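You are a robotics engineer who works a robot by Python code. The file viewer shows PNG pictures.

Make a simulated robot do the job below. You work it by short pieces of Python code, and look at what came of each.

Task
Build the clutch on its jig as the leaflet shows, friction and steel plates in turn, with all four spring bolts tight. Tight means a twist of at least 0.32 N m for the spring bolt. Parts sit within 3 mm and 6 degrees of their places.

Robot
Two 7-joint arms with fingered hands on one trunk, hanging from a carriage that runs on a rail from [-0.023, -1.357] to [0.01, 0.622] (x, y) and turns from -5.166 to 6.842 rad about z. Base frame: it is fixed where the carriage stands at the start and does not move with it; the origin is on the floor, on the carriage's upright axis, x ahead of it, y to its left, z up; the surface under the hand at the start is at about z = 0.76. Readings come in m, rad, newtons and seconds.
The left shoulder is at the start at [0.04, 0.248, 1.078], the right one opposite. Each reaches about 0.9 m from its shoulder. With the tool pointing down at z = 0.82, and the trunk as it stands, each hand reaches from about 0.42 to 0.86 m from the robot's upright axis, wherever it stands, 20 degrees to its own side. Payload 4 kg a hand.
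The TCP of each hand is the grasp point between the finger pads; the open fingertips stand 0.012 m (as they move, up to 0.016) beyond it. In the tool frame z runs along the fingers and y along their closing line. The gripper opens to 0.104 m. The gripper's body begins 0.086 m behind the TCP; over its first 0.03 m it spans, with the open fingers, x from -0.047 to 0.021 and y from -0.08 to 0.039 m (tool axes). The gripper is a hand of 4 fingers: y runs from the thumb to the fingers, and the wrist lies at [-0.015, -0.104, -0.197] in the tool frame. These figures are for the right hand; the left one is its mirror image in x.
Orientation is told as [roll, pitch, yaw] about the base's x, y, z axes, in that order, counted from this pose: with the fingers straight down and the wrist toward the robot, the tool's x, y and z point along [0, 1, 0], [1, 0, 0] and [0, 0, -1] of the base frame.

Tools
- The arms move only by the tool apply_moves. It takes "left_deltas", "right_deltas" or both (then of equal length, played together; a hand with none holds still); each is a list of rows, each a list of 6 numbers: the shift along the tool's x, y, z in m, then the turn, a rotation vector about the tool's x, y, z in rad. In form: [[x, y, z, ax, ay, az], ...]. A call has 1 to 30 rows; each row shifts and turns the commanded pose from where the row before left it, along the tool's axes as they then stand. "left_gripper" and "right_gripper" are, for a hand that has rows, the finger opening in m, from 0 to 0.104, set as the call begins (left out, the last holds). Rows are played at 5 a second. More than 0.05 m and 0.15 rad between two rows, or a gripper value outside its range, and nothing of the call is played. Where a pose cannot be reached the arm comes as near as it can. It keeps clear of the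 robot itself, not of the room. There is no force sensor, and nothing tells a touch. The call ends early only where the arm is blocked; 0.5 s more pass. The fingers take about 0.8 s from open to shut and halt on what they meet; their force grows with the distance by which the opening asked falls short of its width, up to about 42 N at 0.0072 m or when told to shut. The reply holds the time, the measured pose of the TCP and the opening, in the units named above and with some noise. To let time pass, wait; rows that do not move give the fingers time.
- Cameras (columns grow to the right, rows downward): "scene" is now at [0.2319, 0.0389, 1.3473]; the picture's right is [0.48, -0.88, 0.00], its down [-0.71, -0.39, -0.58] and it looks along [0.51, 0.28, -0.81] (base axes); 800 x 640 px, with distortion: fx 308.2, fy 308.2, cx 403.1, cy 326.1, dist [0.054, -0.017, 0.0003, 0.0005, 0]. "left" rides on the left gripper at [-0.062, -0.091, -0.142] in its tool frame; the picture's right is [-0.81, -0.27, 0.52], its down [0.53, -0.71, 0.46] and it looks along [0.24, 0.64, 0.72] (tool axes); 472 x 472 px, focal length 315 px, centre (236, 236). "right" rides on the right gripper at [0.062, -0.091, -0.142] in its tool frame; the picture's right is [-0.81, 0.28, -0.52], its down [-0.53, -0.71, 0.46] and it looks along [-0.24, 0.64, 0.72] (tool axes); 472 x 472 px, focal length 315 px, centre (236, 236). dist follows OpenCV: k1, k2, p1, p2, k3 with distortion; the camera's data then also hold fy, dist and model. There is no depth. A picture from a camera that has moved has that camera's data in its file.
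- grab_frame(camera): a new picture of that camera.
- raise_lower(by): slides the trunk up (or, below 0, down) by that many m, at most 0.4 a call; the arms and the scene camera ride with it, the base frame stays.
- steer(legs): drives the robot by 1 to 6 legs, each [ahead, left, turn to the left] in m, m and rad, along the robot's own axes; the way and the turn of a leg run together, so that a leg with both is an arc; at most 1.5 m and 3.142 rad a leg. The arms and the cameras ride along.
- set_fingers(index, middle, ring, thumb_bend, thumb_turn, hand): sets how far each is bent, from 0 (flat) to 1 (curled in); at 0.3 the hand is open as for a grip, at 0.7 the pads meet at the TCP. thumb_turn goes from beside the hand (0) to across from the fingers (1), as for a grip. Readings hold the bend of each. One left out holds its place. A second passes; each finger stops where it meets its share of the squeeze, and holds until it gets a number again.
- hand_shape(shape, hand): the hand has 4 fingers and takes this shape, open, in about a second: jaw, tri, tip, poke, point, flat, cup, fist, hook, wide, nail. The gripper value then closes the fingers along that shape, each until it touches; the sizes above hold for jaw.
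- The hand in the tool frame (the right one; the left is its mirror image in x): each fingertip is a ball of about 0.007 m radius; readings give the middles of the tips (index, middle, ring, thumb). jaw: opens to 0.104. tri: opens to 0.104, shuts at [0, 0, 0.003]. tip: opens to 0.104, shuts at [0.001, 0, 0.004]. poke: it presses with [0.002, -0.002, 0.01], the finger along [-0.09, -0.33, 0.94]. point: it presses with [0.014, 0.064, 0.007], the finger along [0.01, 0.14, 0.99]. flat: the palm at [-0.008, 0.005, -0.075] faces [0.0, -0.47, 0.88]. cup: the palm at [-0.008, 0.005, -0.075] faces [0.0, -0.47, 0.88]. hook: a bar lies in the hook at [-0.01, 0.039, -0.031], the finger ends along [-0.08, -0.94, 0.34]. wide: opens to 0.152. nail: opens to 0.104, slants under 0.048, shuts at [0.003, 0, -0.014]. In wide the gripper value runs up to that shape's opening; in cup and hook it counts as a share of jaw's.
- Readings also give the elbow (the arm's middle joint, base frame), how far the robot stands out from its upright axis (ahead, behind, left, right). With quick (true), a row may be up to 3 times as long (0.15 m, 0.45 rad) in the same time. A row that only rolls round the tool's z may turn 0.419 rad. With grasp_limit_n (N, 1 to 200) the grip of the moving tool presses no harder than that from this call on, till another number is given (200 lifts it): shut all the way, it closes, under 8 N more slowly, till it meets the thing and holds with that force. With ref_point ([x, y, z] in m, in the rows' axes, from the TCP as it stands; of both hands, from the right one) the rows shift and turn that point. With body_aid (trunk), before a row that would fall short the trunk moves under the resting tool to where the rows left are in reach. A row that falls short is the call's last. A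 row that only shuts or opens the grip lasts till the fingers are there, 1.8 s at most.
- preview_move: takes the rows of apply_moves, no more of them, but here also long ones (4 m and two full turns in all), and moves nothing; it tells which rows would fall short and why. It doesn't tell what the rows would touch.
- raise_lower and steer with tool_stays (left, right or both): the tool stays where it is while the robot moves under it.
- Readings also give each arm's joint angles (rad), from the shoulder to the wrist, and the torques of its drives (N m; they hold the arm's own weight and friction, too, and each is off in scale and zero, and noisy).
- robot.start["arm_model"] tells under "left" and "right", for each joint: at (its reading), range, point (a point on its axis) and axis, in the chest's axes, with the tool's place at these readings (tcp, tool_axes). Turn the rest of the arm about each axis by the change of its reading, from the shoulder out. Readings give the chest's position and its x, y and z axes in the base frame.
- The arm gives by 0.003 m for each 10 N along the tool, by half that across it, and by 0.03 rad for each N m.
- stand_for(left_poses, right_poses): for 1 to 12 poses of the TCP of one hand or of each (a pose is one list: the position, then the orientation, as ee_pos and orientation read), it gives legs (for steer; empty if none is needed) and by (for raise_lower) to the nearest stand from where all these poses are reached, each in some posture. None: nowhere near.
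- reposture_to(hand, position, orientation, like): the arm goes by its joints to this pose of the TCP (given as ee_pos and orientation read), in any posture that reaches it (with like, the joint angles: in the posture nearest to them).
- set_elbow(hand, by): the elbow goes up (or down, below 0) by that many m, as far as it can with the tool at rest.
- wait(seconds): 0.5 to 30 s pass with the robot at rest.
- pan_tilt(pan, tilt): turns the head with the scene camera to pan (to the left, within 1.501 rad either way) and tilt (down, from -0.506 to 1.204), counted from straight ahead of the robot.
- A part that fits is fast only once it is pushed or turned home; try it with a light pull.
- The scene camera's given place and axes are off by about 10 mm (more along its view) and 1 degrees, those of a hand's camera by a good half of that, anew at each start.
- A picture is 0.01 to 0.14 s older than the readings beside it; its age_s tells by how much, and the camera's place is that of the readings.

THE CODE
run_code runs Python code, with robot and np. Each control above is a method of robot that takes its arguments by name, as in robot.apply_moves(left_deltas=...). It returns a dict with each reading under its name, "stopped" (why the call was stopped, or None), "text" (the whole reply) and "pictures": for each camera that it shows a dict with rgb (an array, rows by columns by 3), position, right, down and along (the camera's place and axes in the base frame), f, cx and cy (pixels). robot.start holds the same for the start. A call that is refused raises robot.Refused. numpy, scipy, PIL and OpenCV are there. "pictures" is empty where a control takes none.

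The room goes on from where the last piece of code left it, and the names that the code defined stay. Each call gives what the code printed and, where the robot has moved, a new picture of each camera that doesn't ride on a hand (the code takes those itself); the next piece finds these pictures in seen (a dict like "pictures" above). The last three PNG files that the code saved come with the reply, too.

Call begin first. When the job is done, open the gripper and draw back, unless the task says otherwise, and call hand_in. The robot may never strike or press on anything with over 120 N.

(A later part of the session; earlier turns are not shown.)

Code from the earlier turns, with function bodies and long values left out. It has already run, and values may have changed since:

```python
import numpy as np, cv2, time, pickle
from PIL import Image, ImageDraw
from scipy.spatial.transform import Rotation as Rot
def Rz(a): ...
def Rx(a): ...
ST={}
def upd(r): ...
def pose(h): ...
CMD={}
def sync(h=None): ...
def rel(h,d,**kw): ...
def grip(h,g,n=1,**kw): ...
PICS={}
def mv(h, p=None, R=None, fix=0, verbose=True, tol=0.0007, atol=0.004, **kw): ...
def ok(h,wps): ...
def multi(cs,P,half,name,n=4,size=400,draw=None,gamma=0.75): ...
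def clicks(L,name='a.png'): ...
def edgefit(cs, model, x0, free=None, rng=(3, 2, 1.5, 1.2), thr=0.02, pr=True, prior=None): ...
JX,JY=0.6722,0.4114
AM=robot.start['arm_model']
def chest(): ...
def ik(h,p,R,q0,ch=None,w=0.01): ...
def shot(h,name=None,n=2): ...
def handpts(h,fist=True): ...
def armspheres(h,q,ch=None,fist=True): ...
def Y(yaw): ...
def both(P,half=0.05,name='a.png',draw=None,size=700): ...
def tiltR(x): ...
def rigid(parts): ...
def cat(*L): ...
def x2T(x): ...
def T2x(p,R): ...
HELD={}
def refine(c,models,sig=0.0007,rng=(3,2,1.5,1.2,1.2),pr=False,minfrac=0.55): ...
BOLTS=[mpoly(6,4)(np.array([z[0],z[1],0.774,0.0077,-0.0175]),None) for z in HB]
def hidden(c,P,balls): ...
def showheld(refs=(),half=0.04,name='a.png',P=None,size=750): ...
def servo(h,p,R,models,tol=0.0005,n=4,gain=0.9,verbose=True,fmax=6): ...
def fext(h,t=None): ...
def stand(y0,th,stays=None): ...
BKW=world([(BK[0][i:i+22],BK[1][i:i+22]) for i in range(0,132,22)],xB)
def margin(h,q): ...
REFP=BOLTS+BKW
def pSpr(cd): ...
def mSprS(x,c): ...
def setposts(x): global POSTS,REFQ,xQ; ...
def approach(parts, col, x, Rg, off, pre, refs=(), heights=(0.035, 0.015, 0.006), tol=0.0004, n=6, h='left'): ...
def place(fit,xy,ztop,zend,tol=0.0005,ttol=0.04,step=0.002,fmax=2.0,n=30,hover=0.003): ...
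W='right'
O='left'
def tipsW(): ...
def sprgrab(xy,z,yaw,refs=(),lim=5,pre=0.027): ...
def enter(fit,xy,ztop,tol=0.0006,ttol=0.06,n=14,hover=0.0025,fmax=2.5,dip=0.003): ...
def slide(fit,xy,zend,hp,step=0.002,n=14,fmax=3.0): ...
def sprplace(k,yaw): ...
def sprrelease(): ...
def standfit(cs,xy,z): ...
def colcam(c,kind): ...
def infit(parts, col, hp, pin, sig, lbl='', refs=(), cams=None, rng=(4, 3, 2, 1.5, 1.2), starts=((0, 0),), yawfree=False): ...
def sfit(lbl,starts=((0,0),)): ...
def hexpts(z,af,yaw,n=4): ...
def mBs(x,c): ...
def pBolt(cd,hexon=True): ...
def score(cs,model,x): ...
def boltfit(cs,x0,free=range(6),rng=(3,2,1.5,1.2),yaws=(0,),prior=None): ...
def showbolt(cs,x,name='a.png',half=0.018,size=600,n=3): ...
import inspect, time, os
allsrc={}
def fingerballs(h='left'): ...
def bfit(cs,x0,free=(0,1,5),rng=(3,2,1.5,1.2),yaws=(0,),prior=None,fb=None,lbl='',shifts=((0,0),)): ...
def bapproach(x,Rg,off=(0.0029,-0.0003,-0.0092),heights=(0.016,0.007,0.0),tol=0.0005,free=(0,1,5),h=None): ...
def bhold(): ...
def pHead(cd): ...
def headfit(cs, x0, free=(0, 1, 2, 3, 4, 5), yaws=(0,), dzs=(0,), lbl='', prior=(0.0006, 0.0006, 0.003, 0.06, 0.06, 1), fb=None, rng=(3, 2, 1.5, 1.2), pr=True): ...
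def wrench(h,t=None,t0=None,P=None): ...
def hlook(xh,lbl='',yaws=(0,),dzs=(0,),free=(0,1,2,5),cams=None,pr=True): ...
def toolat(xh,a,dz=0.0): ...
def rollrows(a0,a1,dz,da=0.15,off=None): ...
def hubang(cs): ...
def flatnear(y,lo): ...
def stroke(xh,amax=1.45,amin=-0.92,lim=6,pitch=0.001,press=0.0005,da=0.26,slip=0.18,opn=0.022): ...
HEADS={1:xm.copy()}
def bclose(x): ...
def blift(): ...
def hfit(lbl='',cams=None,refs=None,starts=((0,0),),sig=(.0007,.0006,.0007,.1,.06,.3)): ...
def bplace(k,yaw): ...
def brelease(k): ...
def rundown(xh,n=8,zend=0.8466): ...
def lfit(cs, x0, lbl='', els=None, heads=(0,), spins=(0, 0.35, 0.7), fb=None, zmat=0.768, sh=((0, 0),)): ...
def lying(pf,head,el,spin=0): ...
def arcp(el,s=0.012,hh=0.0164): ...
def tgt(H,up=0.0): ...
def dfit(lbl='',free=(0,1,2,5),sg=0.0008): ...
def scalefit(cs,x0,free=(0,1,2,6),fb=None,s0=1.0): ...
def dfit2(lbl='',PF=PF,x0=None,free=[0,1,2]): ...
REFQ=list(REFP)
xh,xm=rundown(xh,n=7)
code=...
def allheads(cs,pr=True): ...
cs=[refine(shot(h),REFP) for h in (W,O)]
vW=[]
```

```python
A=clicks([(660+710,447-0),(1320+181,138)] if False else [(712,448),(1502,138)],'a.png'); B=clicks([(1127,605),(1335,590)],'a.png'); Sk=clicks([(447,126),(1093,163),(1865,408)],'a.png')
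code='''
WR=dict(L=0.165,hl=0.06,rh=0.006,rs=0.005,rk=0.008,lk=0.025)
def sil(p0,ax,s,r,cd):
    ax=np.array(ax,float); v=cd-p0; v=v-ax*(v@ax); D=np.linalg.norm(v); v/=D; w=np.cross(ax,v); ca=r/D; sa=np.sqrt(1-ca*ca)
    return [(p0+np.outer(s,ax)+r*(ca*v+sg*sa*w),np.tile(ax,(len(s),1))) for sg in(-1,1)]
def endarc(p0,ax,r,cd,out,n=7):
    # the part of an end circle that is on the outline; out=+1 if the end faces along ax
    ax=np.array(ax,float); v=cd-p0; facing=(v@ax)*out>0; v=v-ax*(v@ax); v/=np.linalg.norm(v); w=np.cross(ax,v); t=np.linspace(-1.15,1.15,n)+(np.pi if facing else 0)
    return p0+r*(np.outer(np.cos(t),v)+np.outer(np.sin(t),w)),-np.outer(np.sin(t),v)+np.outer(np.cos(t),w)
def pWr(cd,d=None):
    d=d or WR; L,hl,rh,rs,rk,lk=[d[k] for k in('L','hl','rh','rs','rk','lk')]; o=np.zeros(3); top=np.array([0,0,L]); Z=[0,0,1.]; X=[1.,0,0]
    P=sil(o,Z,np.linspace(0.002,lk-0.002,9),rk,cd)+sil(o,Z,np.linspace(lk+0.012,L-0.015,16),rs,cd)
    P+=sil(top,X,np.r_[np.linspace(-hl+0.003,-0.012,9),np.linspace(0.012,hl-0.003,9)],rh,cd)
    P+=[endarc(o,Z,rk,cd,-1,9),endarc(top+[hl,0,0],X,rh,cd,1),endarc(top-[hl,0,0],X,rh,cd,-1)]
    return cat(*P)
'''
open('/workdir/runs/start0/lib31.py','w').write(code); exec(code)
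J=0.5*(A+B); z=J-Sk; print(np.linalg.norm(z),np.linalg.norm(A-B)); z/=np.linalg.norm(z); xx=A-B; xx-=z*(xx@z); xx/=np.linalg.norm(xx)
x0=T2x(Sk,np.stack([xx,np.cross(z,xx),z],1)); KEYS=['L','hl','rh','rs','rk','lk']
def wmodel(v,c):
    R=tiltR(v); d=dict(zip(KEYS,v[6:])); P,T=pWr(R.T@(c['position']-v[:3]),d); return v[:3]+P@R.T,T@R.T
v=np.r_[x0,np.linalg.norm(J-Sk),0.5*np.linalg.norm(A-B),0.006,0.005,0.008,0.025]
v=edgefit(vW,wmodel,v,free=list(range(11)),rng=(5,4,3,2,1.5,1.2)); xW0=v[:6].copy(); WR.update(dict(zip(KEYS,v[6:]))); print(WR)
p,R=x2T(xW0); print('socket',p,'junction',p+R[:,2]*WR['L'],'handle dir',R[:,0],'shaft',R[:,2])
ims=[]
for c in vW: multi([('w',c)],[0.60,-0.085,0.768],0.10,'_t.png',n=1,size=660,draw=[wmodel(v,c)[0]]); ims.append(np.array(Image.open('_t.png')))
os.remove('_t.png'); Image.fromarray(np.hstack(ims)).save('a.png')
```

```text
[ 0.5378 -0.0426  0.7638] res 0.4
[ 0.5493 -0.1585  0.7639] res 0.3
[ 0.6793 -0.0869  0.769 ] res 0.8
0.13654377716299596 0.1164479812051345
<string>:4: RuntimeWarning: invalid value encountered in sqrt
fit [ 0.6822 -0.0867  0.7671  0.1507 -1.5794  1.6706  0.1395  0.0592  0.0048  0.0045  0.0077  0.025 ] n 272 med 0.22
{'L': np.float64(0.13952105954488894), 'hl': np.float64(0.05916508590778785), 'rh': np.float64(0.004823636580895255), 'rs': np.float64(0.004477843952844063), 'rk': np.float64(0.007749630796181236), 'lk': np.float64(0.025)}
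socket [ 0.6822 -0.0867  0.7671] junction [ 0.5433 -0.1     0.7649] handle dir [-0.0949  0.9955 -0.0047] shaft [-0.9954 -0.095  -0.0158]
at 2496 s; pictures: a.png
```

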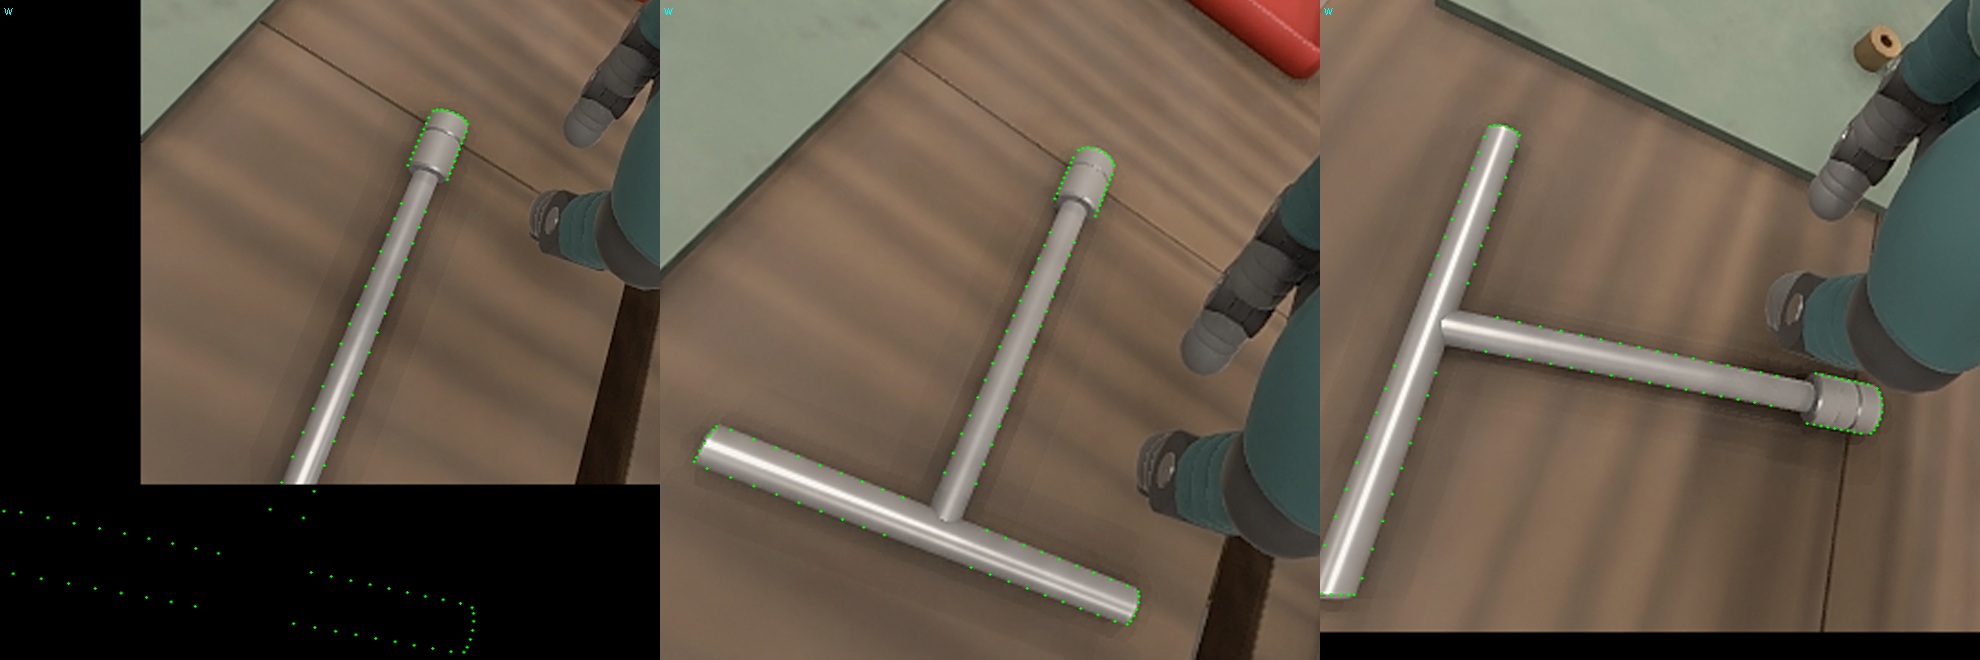

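```python
code='''
def hubmodel(v,c):
    out=[]
    for k in range(4):
        a=v[0]+k*np.pi/2; p=np.array([v[1]+0.0240*np.cos(a),v[2]+0.0240*np.sin(a),v[3]]); P,T=c['hp'][k]; R=Rz(v[0]+v[4+k]); out.append((p+P@R.T,T@R.T))
    return cat(*out)
def hubfit(cs,free=(0,),balls=None,rng=(3,2,1.5,1.2),pr=True,starts=(0,),upd_=True):
    best=None; o=np.array([0,0,0.014])
    for s in starts:
        v=HUB.copy(); v[0]+=s; cc=[dict(c) for c in cs]
        for rr in (rng[:2],rng[2:]):
            ps=[np.array([v[1]+0.024*np.cos(v[0]+k*np.pi/2),v[2]+0.024*np.sin(v[0]+k*np.pi/2),v[3]]) for k in range(4)]
            for c in cc:
                c['hp']=[]
                for k in range(4):
                    R=Rz(v[0]+v[4+k]); P,T=pHead(R.T@(c['position']-ps[k])+o); P=(P-o)*[0.98,0.98,1]; Q=ps[k]+P@R.T
                    X=np.array([ps[j]+[0,0,dz] for j in range(4) if j!=k for dz in (0.001,0.005)]); r=np.tile([0.0075,0.0065],3)
                    if balls is not None: X=np.vstack([X,balls[0]]); r=np.r_[r,balls[1]]
                    m=~hidden(c,Q,(X,r)); c['hp'].append((P[m],T[m]))
            v=edgefit(cc,hubmodel,v,free=list(free),rng=rr,pr=False)
        sc=score(cc,hubmodel,v)
        if best is None or sc>best[0]: best=(sc,v,cc)
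    sc,v,cc=best
    if upd_: HUB[:]=v
    if pr: print('hub %.3f'%v[0],np.round(v[1:4],4),'hex rel deg',np.round(np.degrees(v[4:]),1),'sc %.2f'%sc)
    return v,cc
def boltpos(k,v=None):
    v=HUB if v is None else v; a=v[0]+k*np.pi/2; return np.array([v[1]+0.024*np.cos(a),v[2]+0.024*np.sin(a),v[3]])
'''
open('/workdir/runs/start0/lib31.py','a').write(code); exec(code)
HUB=np.r_[-0.846,0.6721,0.4116,0.8465,[HEADS[k][5]+0.846 for k in range(4)]]
v,cc=hubfit(cs,free=range(8)); HUB0=HUB.copy()
sync(W); rel(W,[0,0,0.06],verbose=False); grip(W,0.03,n=1,verbose=False,grasp_limit_n=30)
a=HUB[0]+np.pi-np.pi/2; Rg=Y(a); t=np.array([np.cos(a),np.sin(a),0]); b=boltpos(2)
mv(W,b+[0,0,0.04],Rg,astep=0.15); print(tipsW())
c=servo(W,b+[0,0,0.018],Rg,REFP,n=2,tol=0.001); c=servo(W,b+[0,0,0.0022],Rg,REFP,n=3,tol=0.0007)
def hubread(lbl=''):
    cs=[refine(shot(h),BOLTS) for h in (O,W)]; v,cc=hubfit(cs,balls=fingerballs(W),pr=False,starts=(0,-0.04,0.04)); F=fext(W)
    print(lbl,'hub %.3f'%v[0],'F',np.round(F,1),'Ft %.1f'%(F@t),'tool',np.round((pose(W)[0]-b)@t*1000,1),tipsW()); return v,cs,F
v,cs2,F=hubread()
for i in range(9):
    rel(W,t*(0.004 if i==0 else 0.001),step=0.002,verbose=False); v,cs2,F=hubread()
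    if v[0]<-0.93 or abs(F@t)>16: break
multi([(O,cs2[0]),(W,cs2[1])],[JX,JY,0.83],0.075,'a.png',n=2,size=800,draw=[m[0] for m in BKW])
```

```text
hub -0.847 [0.6721 0.4116 0.8465] hex rel deg [49.1 22.9 17.4 28.8] sc 0.74
right p [0.6537 0.4308 0.8879] o [ 0.001 -0.003  0.722] gap 0.0317 err mm [-2.6  1.2  1.4] mrad [ 3. -2. -1.] t 2501.0
[  0.   21.5   3.9  -0.3 -23.    2.8]
  servo err mm [-2.4  0.7 23. ] mrad [ 2. -2. -1.] F [-0.4 -0.4  0.1]
  servo err mm [-0.4 -0.3  1.7] mrad [ 4. -4.  0.] F [-0.9 -0.4  0.5]
  servo err mm [ 0.3 -0.3  0.6] mrad [ 2. -3.  0.] F [ 0.2  0.1 -0.5]
  servo err mm [ 0.3 -0.3 16.4] mrad [ 2. -3.  0.] F [ 0.2  0.1 -0.5]
  servo err mm [-0.9 -0.1  0.9] mrad [ 3. -4. -0.] F [-0.3  0.4 -0.6]
  servo err mm [ 0.4 -0.1  1.2] mrad [ 3. -3. -1.] F [0.2 0.  0.1]
  servo err mm [ 1.4  0.2 -0.3] mrad [ 3. -4. -1.] F [-0.1 -0.3  0. ]
 hub -0.830 F [-0.1 -0.3  0. ] Ft -0.3 tool 0.3 [  0.   21.5   3.9  -0.3 -23.    2.8]
 hub -0.838 F [ 0.  -0.2  0.5] Ft -0.1 tool 6.1 [  0.   21.5   3.9  -0.3 -23.    2.8]
 hub -0.834 F [-0.3 -0.3  0.4] Ft -0.4 tool 4.0 [  0.   21.5   3.9  -0.3 -23.    2.8]
 hub -0.839 F [-0.5 -0.5  0.2] Ft -0.7 tool 6.0 [  0.   21.5   3.9  -0.3 -23.    2.8]
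 hub -0.837 F [-0.8 -0.5  0.3] Ft -0.9 tool 8.2 [  0.   21.5   3.9   0.6 -24.4   3.6]
 hub -0.839 F [-1.2 -1.5 -0.3] Ft -1.9 tool 8.5 [  0.   21.5   3.9   0.1 -24.5   3.3]
 hub -0.846 F [-1.6 -1.3 -0.2] Ft -2.1 tool 8.7 [  0.   21.5   3.9   0.1 -24.5   3.3]
 hub -0.850 F [-3.6 -3.   0.1] Ft -4.7 tool 8.8 [  0.   21.5   3.9   0.1 -24.5   3.3]
 hub -0.851 F [-3.1 -3.2 -0.8] Ft -4.5 tool 9.3 [  0.   21.5   3.9   0.1 -24.5   3.3]
 hub -0.854 F [-3.5 -4.  -0.7] Ft -5.3 tool 9.9 [  0.   21.5   3.9  -0.9 -25.2   3.4]
at 2510 s; pictures: scene, a.png
```

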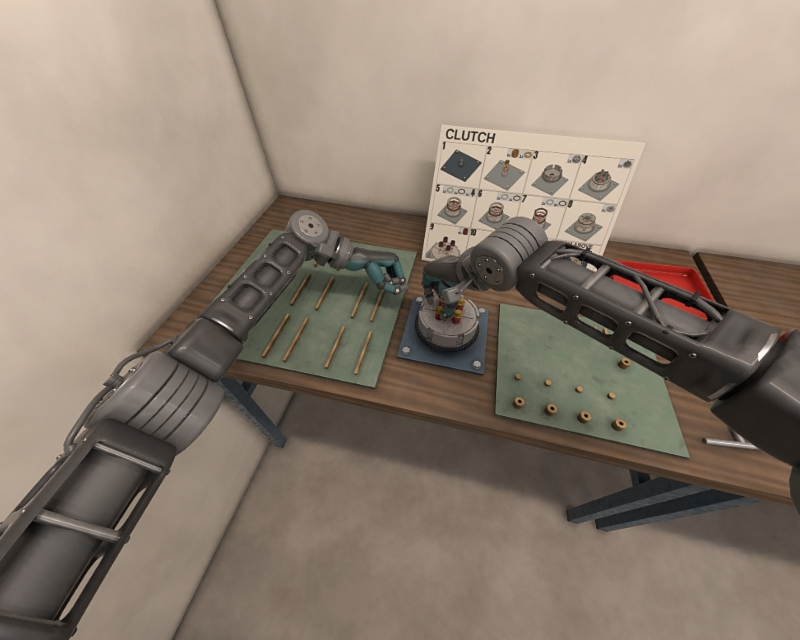

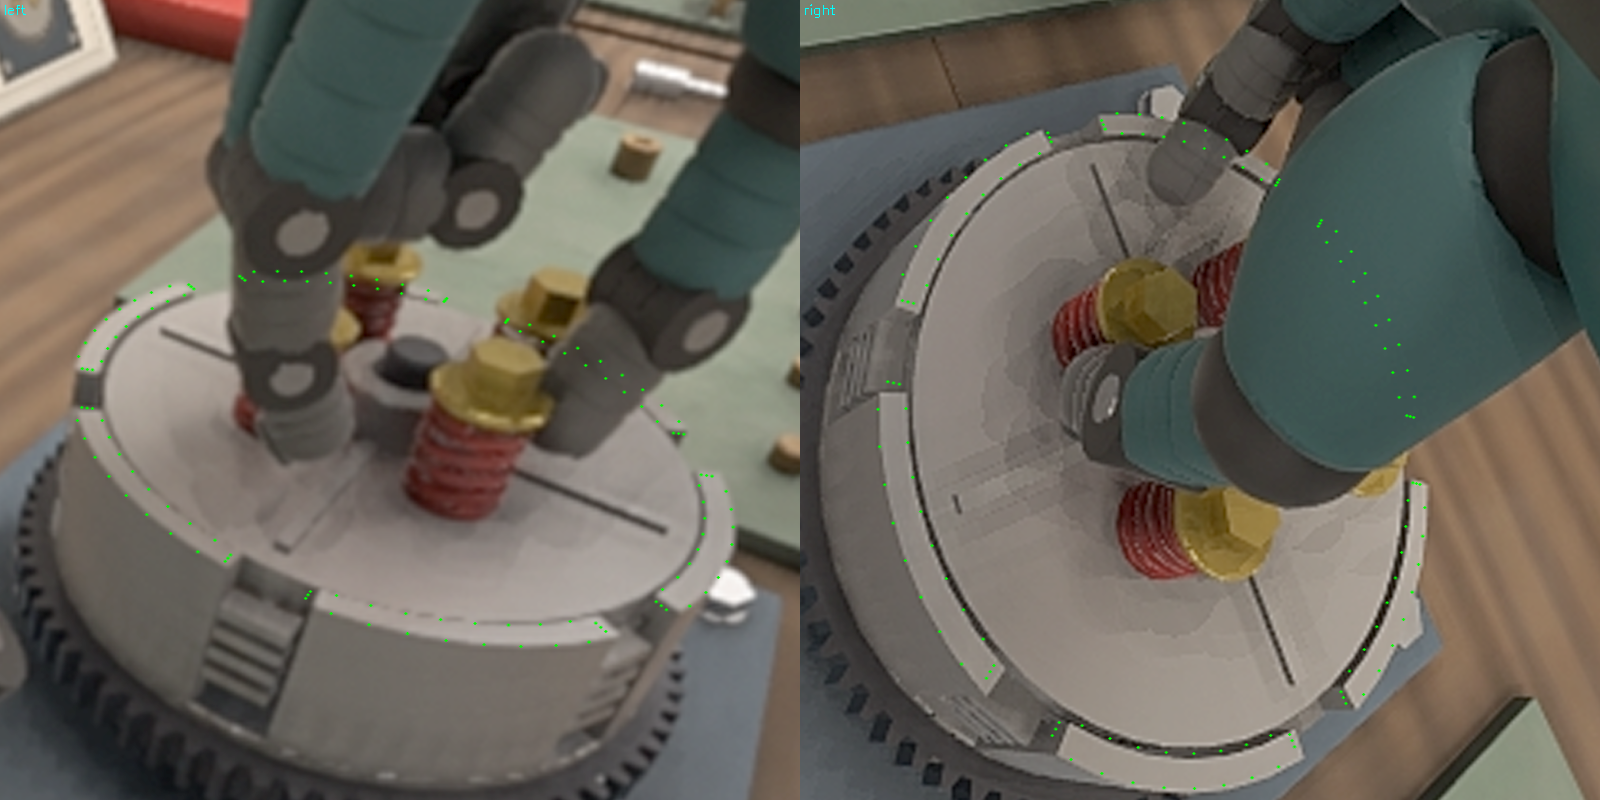

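```python
for i in range(10):
    rel(W,t*0.001,step=0.002,verbose=False); v,cs2,F=hubread()
    if v[0]<-0.94 or abs(F@t)>15: break
multi([(O,cs2[0]),(W,cs2[1])],[JX,JY,0.83],0.075,'a.png',n=2,size=800,draw=[m[0] for m in BKW])
```

```text
hub -0.868 F [-3.9 -3.9 -0.7] Ft -5.5 tool 9.8 [  0.   21.5   3.9  -0.3 -23.6   2.8]
 hub -0.881 F [-6.1 -5.5 -1. ] Ft -8.2 tool 12.3 [  0.   21.5   3.9  -0.1 -25.4   3.4]
 hub -0.894 F [-6.9 -5.8 -0.4] Ft -9.0 tool 11.9 [  0.   21.5   3.9  -0.1 -25.4   3.4]
 hub -0.905 F [-8.2 -7.2 -0.8] Ft -10.9 tool 11.8 [  0.   21.5   3.9  -0.4 -23.5   2.9]
 hub -0.901 F [-8.6 -7.  -0.7] Ft -11.1 tool 11.9 [  0.   21.5   3.9  -0.4 -23.5   2.9]
 hub -0.903 F [-8.9 -7.5 -0.7] Ft -11.7 tool 12.4 [  0.   21.5   3.9   0.2 -24.6   2.9]
 hub -0.896 F [-9.7 -8.1 -0.4] Ft -12.7 tool 13.2 [  0.   21.5   3.9  -0.2 -24.3   3.3]
 hub -0.907 F [-11.6  -9.7   0.1] Ft -15.1 tool 13.7 [  0.   21.5   3.9  -0.2 -25.2   2.9]
at 2515 s; pictures: scene, a.png
```

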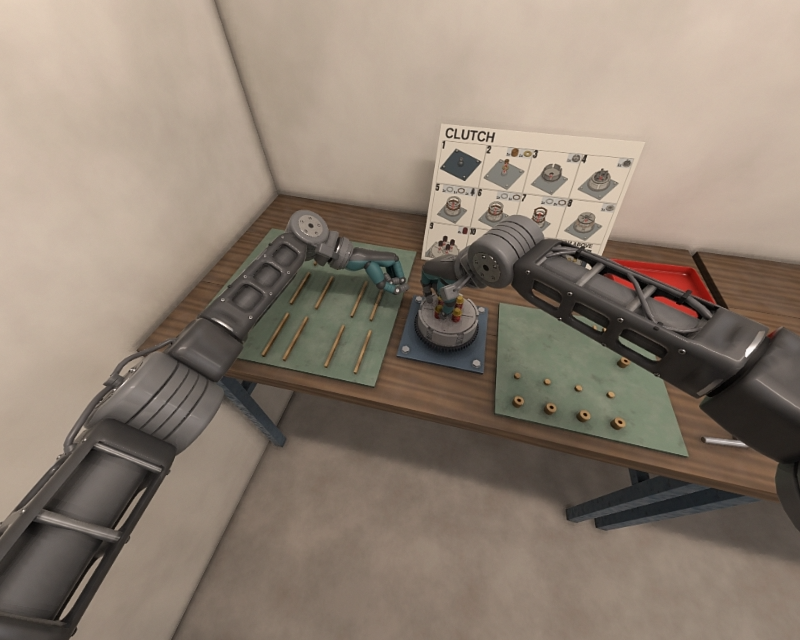

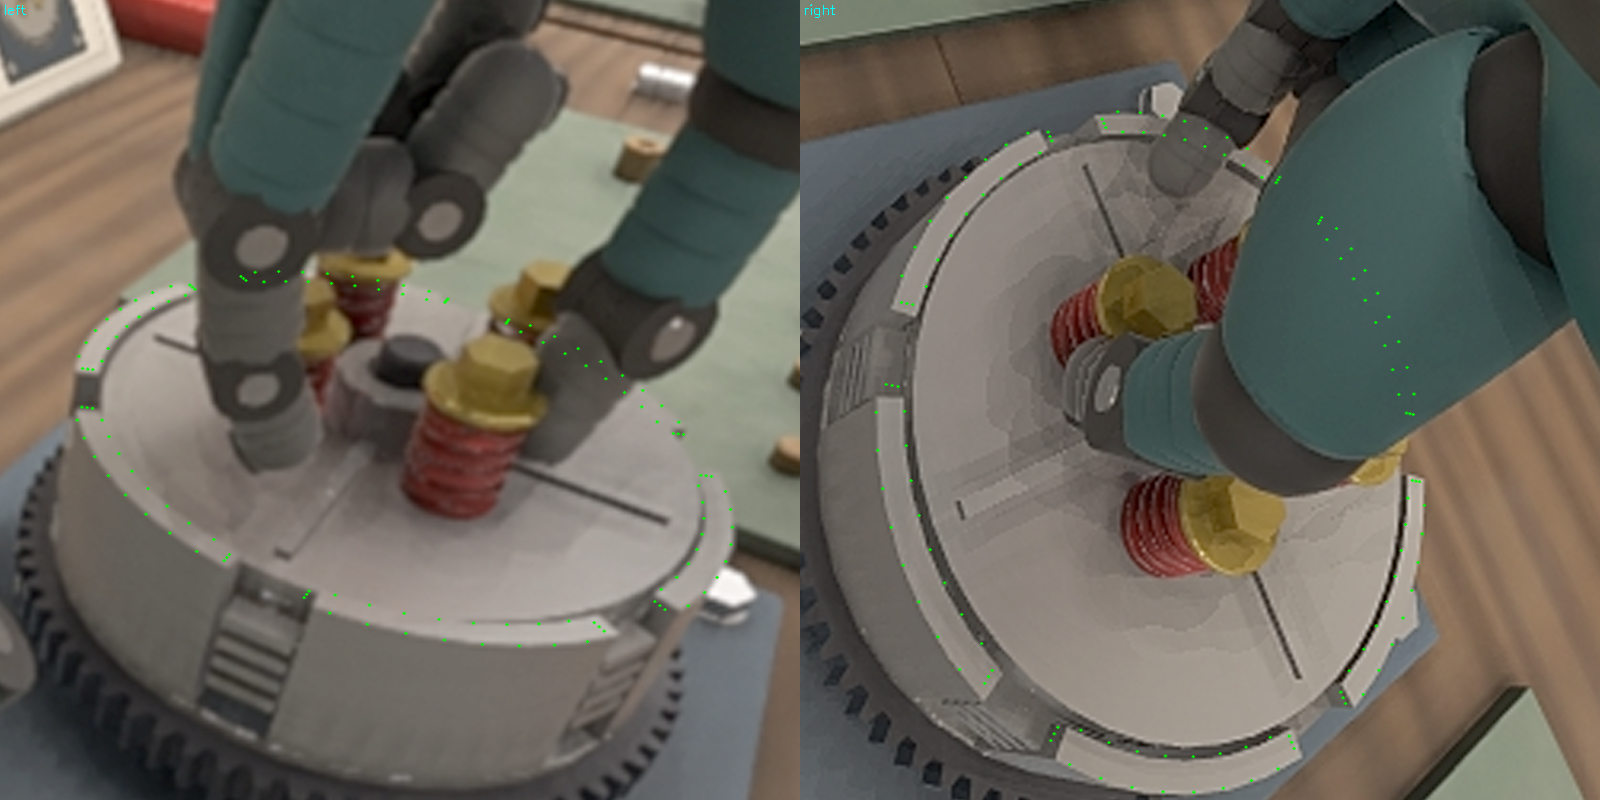

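```python
rel(W,-t*0.016,step=0.003,verbose=False); sync(W); rel(W,[0,0,0.035],step=0.012,verbose=False); mv(W,[0.675,0.37,0.885],Y(0.0),astep=0.15)
cs=[refine(shot(h),BOLTS) for h in (W,O)]; v,cc=hubfit(cs,free=range(8),starts=(0,0.03))
BKP=cat(*[m[:2] for m in BKW]); 
def bkmodel(v,c): R=Rz(v[0]); o=np.array([JX,JY,0]); return o+np.r_[v[1:4]]+(BKP[0]-o)@R.T,BKP[1]@R.T
vb=edgefit(cs,bkmodel,np.zeros(4),free=[0,1,2,3],rng=(4,3,2,1.5,1.2))
multi([(W,cs[0]),(O,cs[1])],[JX,JY,0.83],0.075,'a.png',n=2,size=900,draw=[bkmodel(vb,None)[0]])
print([k for k in PICS if 'lf' in k], JX,JY)
```

```text
right p [0.6763 0.3687 0.8845] o [0.002 0.003 0.001] gap 0.0301 err mm [ 1.3 -1.3 -0.5] mrad [2. 3. 1.] t 2519.1
hub -0.818 [0.6719 0.4111 0.8464] hex rel deg [51.1 23.7 17.6 28.9] sc 0.72
fit [ 0.0272 -0.0003 -0.0004  0.0001] n 254 med 0.24
['lf1', 'lf2', 'lf3'] 0.6722 0.4114
at 2519 s; pictures: scene, a.png
```

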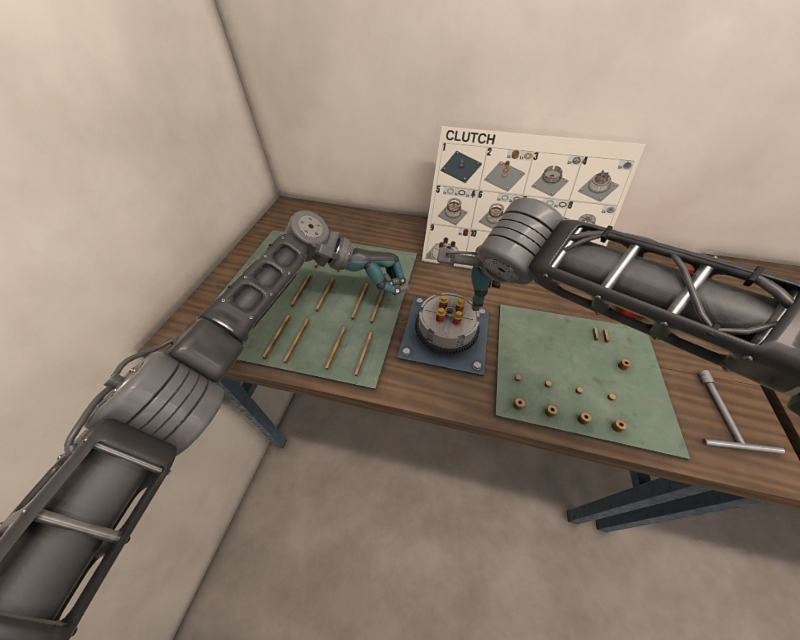

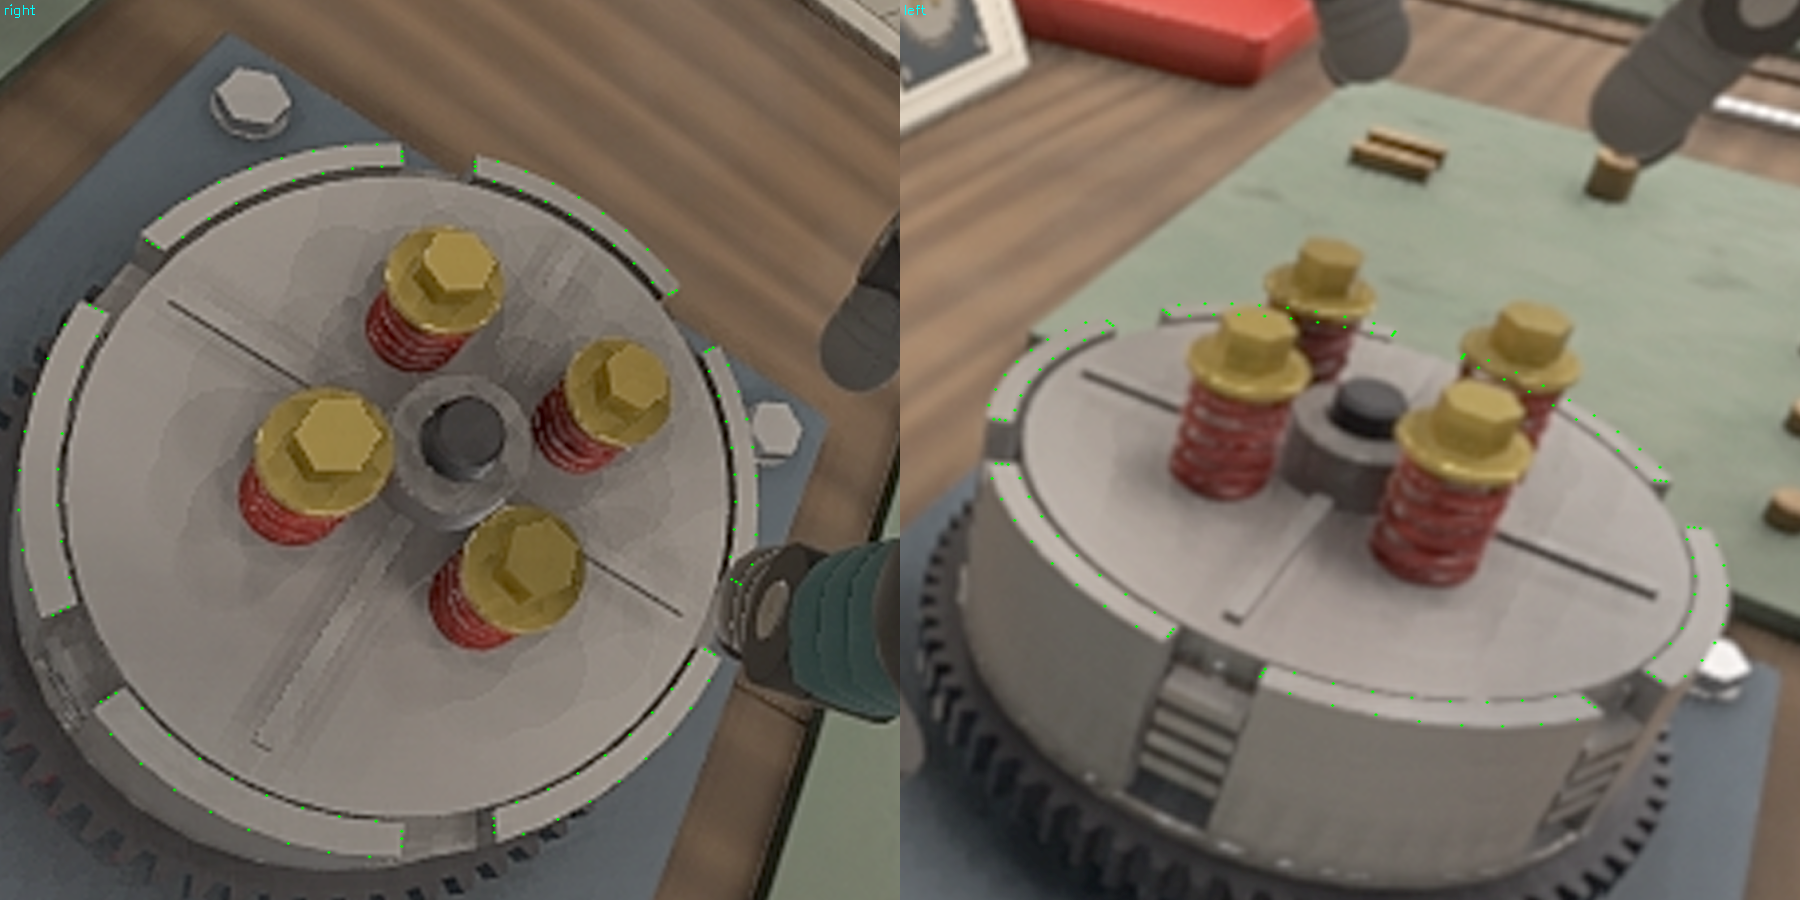

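```python
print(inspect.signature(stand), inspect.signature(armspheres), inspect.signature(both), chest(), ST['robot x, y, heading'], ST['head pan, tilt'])
print(allsrc['armspheres'][1]); print(allsrc['jac'][1]); print(allsrc['tauavg'][1])
p,R=x2T(xW0); Jw=p+R[:,2]*WR['L']; sdir=-R[:,2]; yawW=np.arctan2(sdir[1],sdir[0])
Pg=Jw+sdir*0.052; Pg[2]=0.772; RgL=Y(yawW-np.pi/2); print(Pg,yawW,np.round(RgL,2))
pc,Rc=chest()
def Rglass(a):  # left hand horizontal, tool x down, fingers pointing along heading a
    z=np.array([np.cos(a),np.sin(a),0]); x=np.array([0,0,-1.]); return np.stack([x,np.cross(z,x),z],1)
for y0 in (0.1,0.0,-0.1):
    ch=(np.array([0.0,y0,pc[2]]),np.eye(3)); q,e=ik('left',Pg,RgL,np.array([1.4,0.6,-1.3,1.0,1.7,-1.3,-1.0])*np.array([1,1,1,1,1,1,1]),ch); print(y0,np.round(q,2),round(e,4),margin('left',q))
print(np.round(ST['left_joint angles'],2),np.round(ST['right_joint angles'],2)); print(AM['left']['range'])
```

```text
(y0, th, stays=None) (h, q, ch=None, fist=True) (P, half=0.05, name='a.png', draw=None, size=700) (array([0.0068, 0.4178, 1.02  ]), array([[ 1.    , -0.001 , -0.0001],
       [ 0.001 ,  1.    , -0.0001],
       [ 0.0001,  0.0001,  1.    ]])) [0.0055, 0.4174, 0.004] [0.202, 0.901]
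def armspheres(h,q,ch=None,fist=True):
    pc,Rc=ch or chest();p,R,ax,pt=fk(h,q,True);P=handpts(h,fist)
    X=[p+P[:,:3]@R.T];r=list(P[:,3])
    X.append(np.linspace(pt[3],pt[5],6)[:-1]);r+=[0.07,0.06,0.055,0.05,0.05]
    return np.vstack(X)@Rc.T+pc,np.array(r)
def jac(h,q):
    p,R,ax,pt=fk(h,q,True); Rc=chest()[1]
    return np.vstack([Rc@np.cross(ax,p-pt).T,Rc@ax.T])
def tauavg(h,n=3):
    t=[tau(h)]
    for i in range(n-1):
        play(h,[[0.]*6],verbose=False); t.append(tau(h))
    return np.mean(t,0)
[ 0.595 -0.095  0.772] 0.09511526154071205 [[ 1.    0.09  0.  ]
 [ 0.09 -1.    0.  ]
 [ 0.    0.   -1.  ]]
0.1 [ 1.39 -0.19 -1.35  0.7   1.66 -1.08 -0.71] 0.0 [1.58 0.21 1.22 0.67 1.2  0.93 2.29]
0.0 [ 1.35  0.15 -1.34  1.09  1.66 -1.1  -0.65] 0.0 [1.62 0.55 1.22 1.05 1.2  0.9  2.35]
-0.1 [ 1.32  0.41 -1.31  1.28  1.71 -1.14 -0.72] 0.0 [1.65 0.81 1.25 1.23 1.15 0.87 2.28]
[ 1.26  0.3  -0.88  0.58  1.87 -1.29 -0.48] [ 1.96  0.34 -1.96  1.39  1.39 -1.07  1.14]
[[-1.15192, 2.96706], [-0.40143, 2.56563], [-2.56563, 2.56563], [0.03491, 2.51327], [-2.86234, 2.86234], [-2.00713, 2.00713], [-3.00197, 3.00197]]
at 2519 s; pictures: none, as the robot has not moved
```

```python
ch=(np.array([0.0,0.0,pc[2]]),np.eye(3)); qL0,e=ik('left',Pg,RgL,np.array([1.35,0.15,-1.34,1.09,1.66,-1.1,-0.65]),ch)
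from scipy.spatial.transform import Slerp
for PH in ([0.60,0.05,0.89],[0.58,0.08,0.90]):
  for a in (-1.9,-1.57,-1.2):
    q=qL0.copy(); sl=Slerp([0,1],Rot.from_matrix([RgL,Rglass(a)])); P0=Pg+[0,0,0.12]; mm=9; low=9
    for s in np.linspace(0,1,12):
        q,e=ik('left',P0+(np.array(PH)-P0)*s,sl(s).as_matrix(),q,ch); mm=min(mm,margin('left',q).min()); X,r=armspheres('left',q,ch,fist=False); low=min(low,(X[:,2]-r)[X[:,0]+r>0.47].min())
    yr=a+np.pi/2+np.pi/2   # handle along left tool y; right tool x along the handle
    qr,er=ik('right',np.array(PH)+[0,0,0.052],Y(yr),np.array([1.44,0.16,-1.11,0.86,1.53,-1.26,-0.59]),ch); X2,r2=armspheres('right',qr,ch,fist=False)
    D=np.linalg.norm(X[:,None]-X2[None],axis=2)-r[:,None]-r2[None]
    print(PH,a,np.round(q,2),round(e,4),'minmargin',mm,'low %.3f'%low,'| right yaw %.2f'%yr,np.round(qr,2),round(er,4),margin('right',qr).min(),'gap %.3f'%D.min(),np.unravel_index(D.argmin(),D.shape))
print(np.round(handpts('left',False),3))
```

```text
[0.6, 0.05, 0.89] -1.9 [ 0.82  0.66 -0.84  1.46  2.42 -0.72  0.18] 0.0 minmargin 0.44 low 0.805 | right yaw 1.24 [ 1.5   0.24 -1.1   1.24  1.53 -1.35 -0.29] 0.0 0.64 gap 0.007 (np.int64(1), np.int64(8))
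[0.6, 0.05, 0.89] -1.57 [ 0.79  0.83 -0.96  1.76  2.24 -0.18  0.41] 0.0 minmargin 0.54 low 0.805 | right yaw 1.57 [ 1.51  0.15 -1.05  1.03  1.67 -1.48 -0.7 ] 0.0 0.53 gap 0.007 (np.int64(1), np.int64(8))
[0.6, 0.05, 0.89] -1.2 [ 0.25  0.31 -0.34  1.99  0.54 -0.52  1.48] 0.0 minmargin 0.52 low 0.805 | right yaw 1.94 [ 1.56 -0.02 -1.01  0.69  1.74 -1.69 -1.16] 0.0 0.31 gap 0.007 (np.int64(1), np.int64(8))
[0.58, 0.08, 0.9] -1.9 [ 0.79  0.77 -0.82  1.55  2.47 -0.72  0.18] 0.0 minmargin 0.39 low 0.815 | right yaw 1.24 [ 1.51  0.2  -1.11  1.27  1.51 -1.35 -0.21] 0.0 0.6 gap 0.007 (np.int64(1), np.int64(8))
[0.58, 0.08, 0.9] -1.57 [ 0.73  0.93 -0.9   1.85  2.31 -0.2   0.38] 0.0 minmargin 0.54 low 0.815 | right yaw 1.57 [ 1.52  0.11 -1.06  1.07  1.66 -1.46 -0.63] 0.0 0.51 gap 0.007 (np.int64(1), np.int64(8))
[0.58, 0.08, 0.9] -1.2 [ 0.2   0.42 -0.3   2.08  0.59 -0.52  1.53] 0.0 minmargin 0.43 low 0.815 | right yaw 1.94 [ 1.56 -0.04 -1.01  0.76  1.75 -1.67 -1.08] 0.0 0.34 gap 0.007 (np.int64(1), np.int64(8))
[[-0.02   0.02  -0.02   0.012]
 [-0.     0.02  -0.05   0.03 ]
 [ 0.02   0.02  -0.05   0.03 ]
 [-0.    -0.03  -0.06   0.025]
 [ 0.012 -0.01  -0.095  0.04 ]
 [ 0.012 -0.05  -0.13   0.045]
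 [ 0.015 -0.104 -0.197  0.07 ]
 [-0.066 -0.1   -0.152  0.035]
 [-0.     0.035 -0.01   0.03 ]
 [-0.    -0.035 -0.01   0.025]]
at 2519 s; pictures: none, as the robot has not moved
```

```python
sync(W); rel(W,[0,0,0.06],verbose=False); print(ok(W,[([0.46,0.14,0.98],Y(0.3))])); mv(W,[0.46,0.14,0.98],Y(0.3))
sync(O); print(ok(O,[(CMD[O][0]+[-0.02,0.02,0.10],CMD[O][1]),([0.58,0.52,0.94],Y(-1.0))]))
rel(O,[-0.02,0.02,0.10],verbose=False); mv(O,[0.58,0.52,0.94],Y(-1.0))
stand(0.0,0.0)
upd(robot.pan_tilt(pan=-0.1,tilt=0.9)); print(ST['robot x, y, heading'],pose(W)[0],pose(O)[0])
upd(robot.hand_shape(shape='tri',hand=O))
for g in (0.03,0.02,0.014,0.009,0.03):
    sync(O); grip(O,g,n=2,verbose=False,grasp_limit_n=8); print(g,np.round(np.array(ST[O+'_fingertips'])*1000,1).tolist())
upd(robot.hand_shape(shape='jaw',hand=W))
for g in (0.03,0.02,0.014,0.010,0.03):
    sync(W); grip(W,g,n=2,verbose=False,grasp_limit_n=8); print(g,np.round(np.array(ST[W+'_fingertips'])*1000,1).tolist())
upd(robot.hand_shape(shape='jaw',hand=O))
for g in (0.03,0.014,0.009,0.03):
    sync(O); grip(O,g,n=2,verbose=False,grasp_limit_n=8); print(g,np.round(np.array(ST[O+'_fingertips'])*1000,1).tolist())
```

```text
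True
right p [0.4543 0.1389 0.984 ] o [ 0.    -0.001  0.298] gap 0.0301 err mm [-5.7 -1.1  4. ] mrad [ 0. -1. -2.] t 2522.0
True
left p [0.5786 0.5188 0.9376] o [-0.001  0.002 -1.002] gap 0.0001 err mm [-1.4 -1.2 -2.4] mrad [ 1.  2. -2.] t 2525.4
[] None [0.0003, 0.0017, 1.0192] [0.0011, 0.0041, -0.004] [0.573, 0.1002, 0.938] [0.4488, -0.2775, 0.982]
[0.0011, 0.0039, -0.004] [ 0.4489 -0.2772  0.9819] [0.573  0.1005 0.938 ]
0.03 [[-10.0, 22.1, 4.4], [8.8, 22.1, 4.3], [25.1, -6.9, -55.2], [-0.3, -23.8, 2.8]]
0.02 [[-9.2, 17.8, 3.5], [9.3, 17.2, 4.0], [25.1, -6.9, -55.2], [-0.2, -17.7, 3.1]]
0.014 [[-8.1, 14.1, 4.1], [9.0, 13.7, 3.6], [25.0, -7.4, -55.9], [0.0, -14.9, 3.4]]
0.009 [[-7.8, 10.4, 2.9], [8.8, 10.7, 2.7], [25.2, -7.0, -56.9], [-0.7, -6.6, 0.6]]
0.03 [[-8.0, 21.7, 3.0], [9.1, 21.6, 4.1], [25.5, -7.5, -54.6], [-0.7, -22.6, 1.9]]
0.03 [[5.8, 22.3, 4.1], [-10.8, 21.8, 4.5], [-27.3, 21.9, -0.4], [0.4, -22.2, 2.5]]
0.02 [[6.5, 16.4, 3.5], [-10.1, 17.7, 3.4], [-26.4, 16.8, -0.6], [0.2, -15.6, 3.2]]
0.014 [[6.3, 13.7, 4.9], [-11.1, 13.6, 3.2], [-27.0, 14.6, -0.2], [0.2, -14.5, 3.1]]
0.01 [[5.0, 11.9, 5.3], [-10.7, 12.0, 4.0], [-26.8, 12.9, -0.2], [0.7, -11.9, 2.9]]
0.03 [[6.1, 22.2, 5.6], [-11.1, 21.9, 3.7], [-27.2, 20.9, 0.1], [-0.3, -22.7, 3.5]]
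0.03 [[-5.2, 21.0, 4.5], [10.6, 21.4, 4.2], [27.4, 22.3, 0.3], [0.0, -22.9, 3.6]]
0.014 [[-5.3, 13.6, 3.9], [10.9, 14.0, 3.8], [27.1, 15.5, 0.0], [-0.1, -13.7, 1.9]]
0.009 [[-5.7, 10.9, 3.1], [11.2, 10.4, 4.1], [27.7, 13.1, 0.1], [-0.3, -8.2, 1.8]]
0.03 [[-5.5, 22.0, 3.2], [11.2, 21.9, 4.0], [27.0, 22.8, -1.0], [-0.6, -22.6, 3.2]]
at 2552 s; pictures: scene
```

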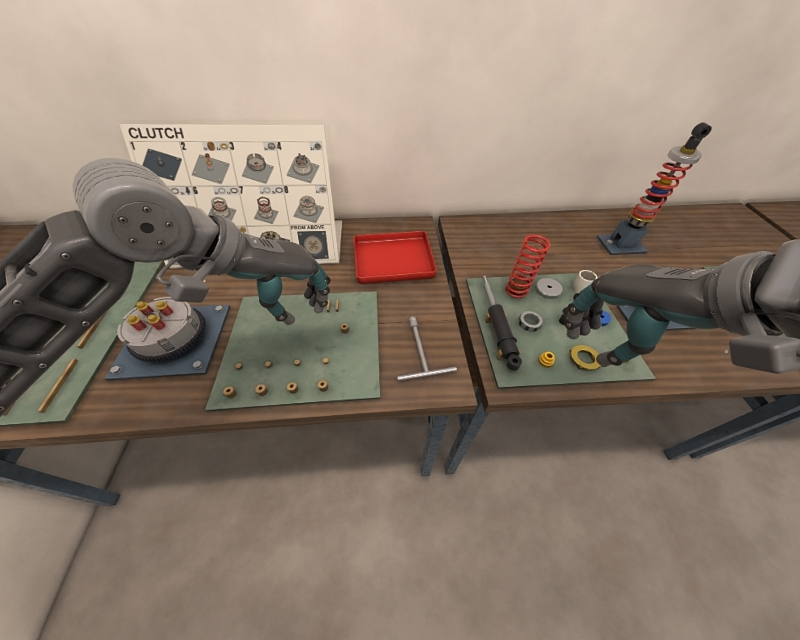

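```python
code='''
def wfit(cs,x0,free=range(6),rng=(4,3,2,1.5,1.2),prior=None,balls=None,lbl='',pr=True):
    cc=[dict(c) for c in cs]; model=rigid(lambda c,x:c['pts']); x=np.array(x0,float)
    for rr in (rng[:2],rng[2:]):
        p,R=x2T(x)
        for c in cc:
            P,T=pWr(R.T@(c['position']-p))
            if balls is not None: k=~hidden(c,p+P@R.T,balls); P,T=P[k],T[k]
            c['pts']=(P,T)
        x=edgefit(cc,model,x,free=list(free),rng=rr,pr=False,prior=prior)
    sc=score(cc,model,x); HELD['x']=x; HELD['cs']=cc; HELD['sc']=sc; p,R=x2T(x)
    if pr: print(lbl,'wrench',np.round(x,4),'J',np.round(p+R[:,2]*WR['L'],4),'sc %.2f'%sc)
    return x
def handballs(*hs):
    X=[];r=[]
    for h in hs:
        a,b=fingerballs(h); X.append(a); r.append(b); p,R=pose(h); s=1 if h=='right' else -1
        E=np.array([[0.004*s,-0.036,-0.045,0.014],[0.006*s,-0.036,-0.06,0.018],[0.004*s,-0.04,-0.08,0.022],[0,-0.04,-0.1,0.027],[-0.012*s,0.02,-0.06,0.028],[-0.012*s,0.0,-0.09,0.033],[-0.012*s,-0.045,-0.125,0.033]])
        X.append(p+E[:,:3]@R.T); r.append(E[:,3])
    return np.vstack(X),np.concatenate(r)
'''
open('/workdir/runs/start0/lib31.py','a').write(code); exec(code)
WR.update(L=0.1397,hl=0.0593,rh=0.00485,rs=0.0044,rk=0.00775,lk=0.022)
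upd(robot.hand_shape(shape='tri',hand=O)); grip(O,0.03,n=2,verbose=False,grasp_limit_n=8)
Pg=Jw+sdir*0.051; Pg[2]=0.772
print(ok(O,[(Pg+[0,0,0.1],RgL),(Pg,RgL)]))
mv(O,Pg+[0,0,0.10],RgL); mv(O,Pg+[0,0,0.03],RgL)
c=shot(O); xw=wfit([c],xW0,free=(0,1,5),balls=handballs(O),rng=(6,4,3,2,1.5)); showheld(half=0.11,size=900,P=Pg)
```

```text
True
left p [ 0.5916 -0.0956  0.8707] o [ 0.002  0.002 -1.477] gap 0.0297 err mm [-2.4 -0.5 -1.3] mrad [ 2. -2. -1.] t 2556.4
left p [ 0.5966 -0.096   0.8008] o [ 0.     0.001 -1.475] gap 0.0297 err mm [ 2.6 -0.9 -1.2] mrad [1. 0. 1.] t 2557.3
 wrench [ 0.6817 -0.087   0.7671  0.1507 -1.5794  1.656 ] J [ 0.5427 -0.1003  0.7649] sc 0.84
at 2557 s; pictures: scene, a.png
```

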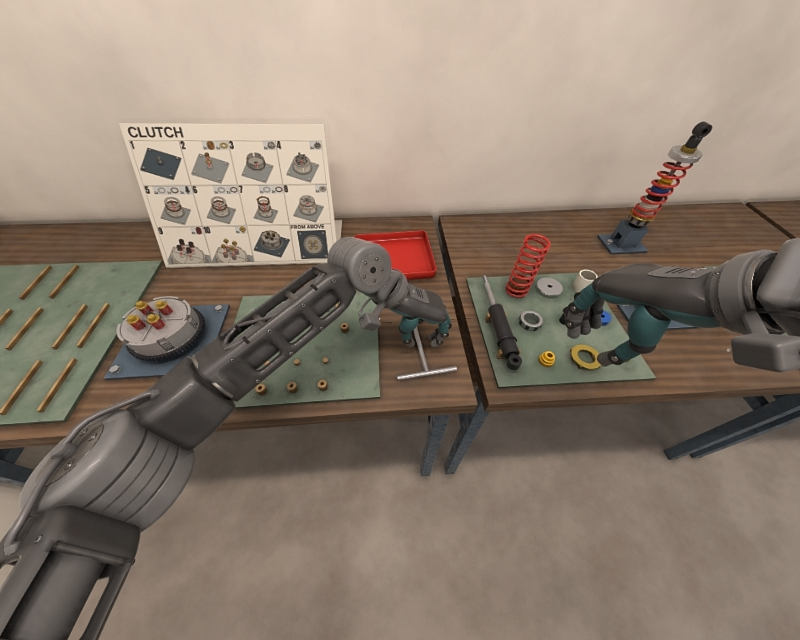

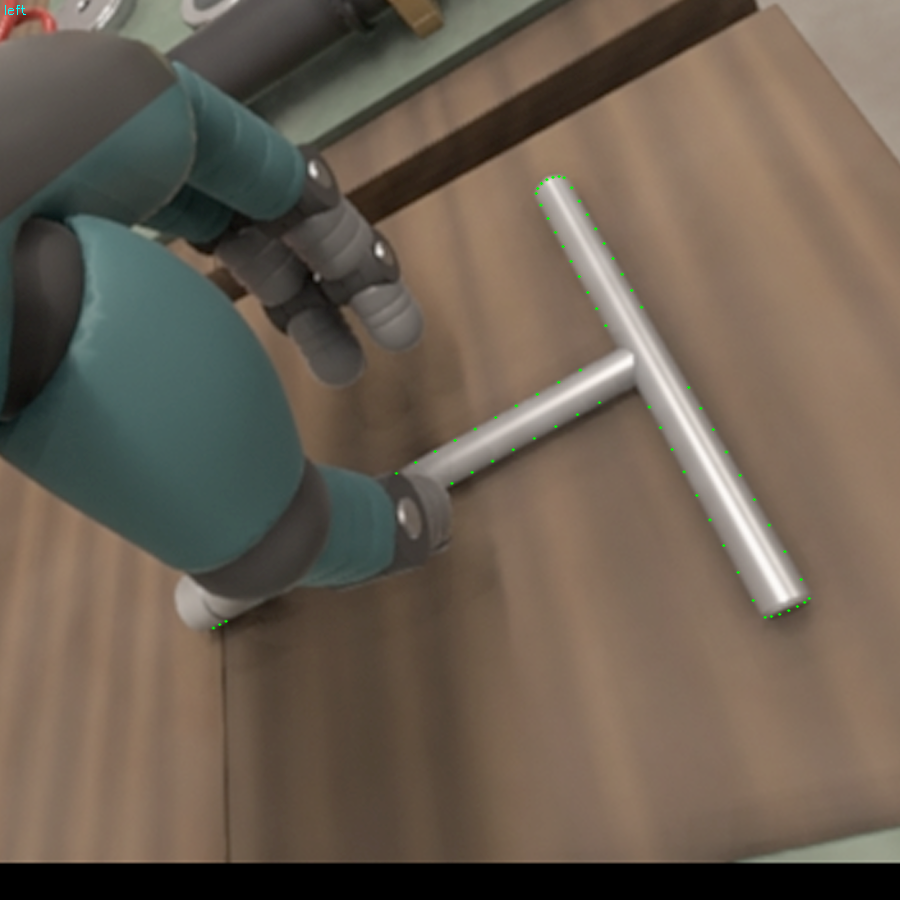

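```python
Ra=RgL@Rx(0.04); Rb=RgL@Rx(-0.04); RgL2=Ra if Ra[2,1]>0 else Rb
p,R=x2T(xw); Pg=p+R[:,2]*(WR['L']-0.051); Pg[2]=0.772; Pg[:2]-=(RgL2@np.array([0,0,0.005]))[:2]
grip(O,0.019,n=1,verbose=False,grasp_limit_n=8)
c=servo(O,Pg+[0,0,0.012],RgL2,(),n=2,tol=0.001,gain=0.8); c=servo(O,Pg+[0,0,0.002],RgL2,(),n=3,tol=0.0007,gain=0.7)
F0=fext(O)
for i in range(5):
    rel(O,[0,0,-0.001],verbose=False); F=fext(O); print(np.round(pose(O)[0],4),np.round(F,1))
    if F[2]-F0[2]>2.0: break
grip(O,0.0,n=4,verbose=False,grasp_limit_n=10); print(np.round(np.array(ST[O+'_fingertips'])*1000,1).tolist(),ST[O+'_finger_gap'],np.round(fext(O),1),np.round(pose(O)[0],4))
def intool(x,h,c=None,s=0.051):
    pt,Rt=(c or HELD['cs'][0])['tool']; p,R=x2T(x); print('  in',h,'tool: pt',np.round(Rt.T@(p+R[:,2]*(WR['L']-s)-pt)*1000,1),'shaft',np.round(Rt.T@R[:,2],3),'handle',np.round(Rt.T@R[:,0],3))
c=shot(O); xw=wfit([c],xw,free=(0,1,3,5),balls=handballs(O)); intool(xw,O); showheld(half=0.09,size=800,P=Pg)
```

```text
servo err mm [ 2.7 -0.1 17.8] mrad [40.  4.  3.] F [-0.2 -0.1 -0.3]
  servo err mm [0.6 1.9 5. ] mrad [-2. -2.  4.] F [ 0.2  0.1 -0.6]
  servo err mm [-0.5 -0.3  1.1] mrad [ 0. -1.  3.] F [-0.1 -0.   0.1]
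  servo err mm [-0.5 -0.3 11.1] mrad [ 0. -1.  3.] F [-0.1 -0.   0.1]
  servo err mm [0.6 0.5 2.6] mrad [ 0. -0.  2.] F [-0.2  0.3 -0.2]
  servo err mm [-0.2  0.2  2.1] mrad [ 0. -2.  2.] F [-0.3 -0.1 -0.1]
  servo err mm [ 1.5  0.4 -0.4] mrad [-0. -1.  2.] F [-0.3  0.5  0.3]
[ 0.5954 -0.096   0.7735] [-0.6  0.8  2.1]
[ 0.5951 -0.0961  0.7734] [0.1 0.4 3.6]
[[-8.3, 6.7, 3.9], [9.1, 6.7, 4.5], [25.3, -7.0, -62.6], [-0.1, -11.2, 2.7]] 0.0018 [-0.2  0.9  3.8] [ 0.595  -0.0959  0.7735]
 wrench [ 0.6821 -0.0853  0.7671  0.155  -1.5794  1.6677] J [ 0.5431 -0.0989  0.7648] sc 0.81
  in left tool: pt [-0.7 -1.3  7.9] shaft [-1.    -0.     0.014] handle [-0.    -0.999 -0.042]
at 2564 s; pictures: scene, a.png
```

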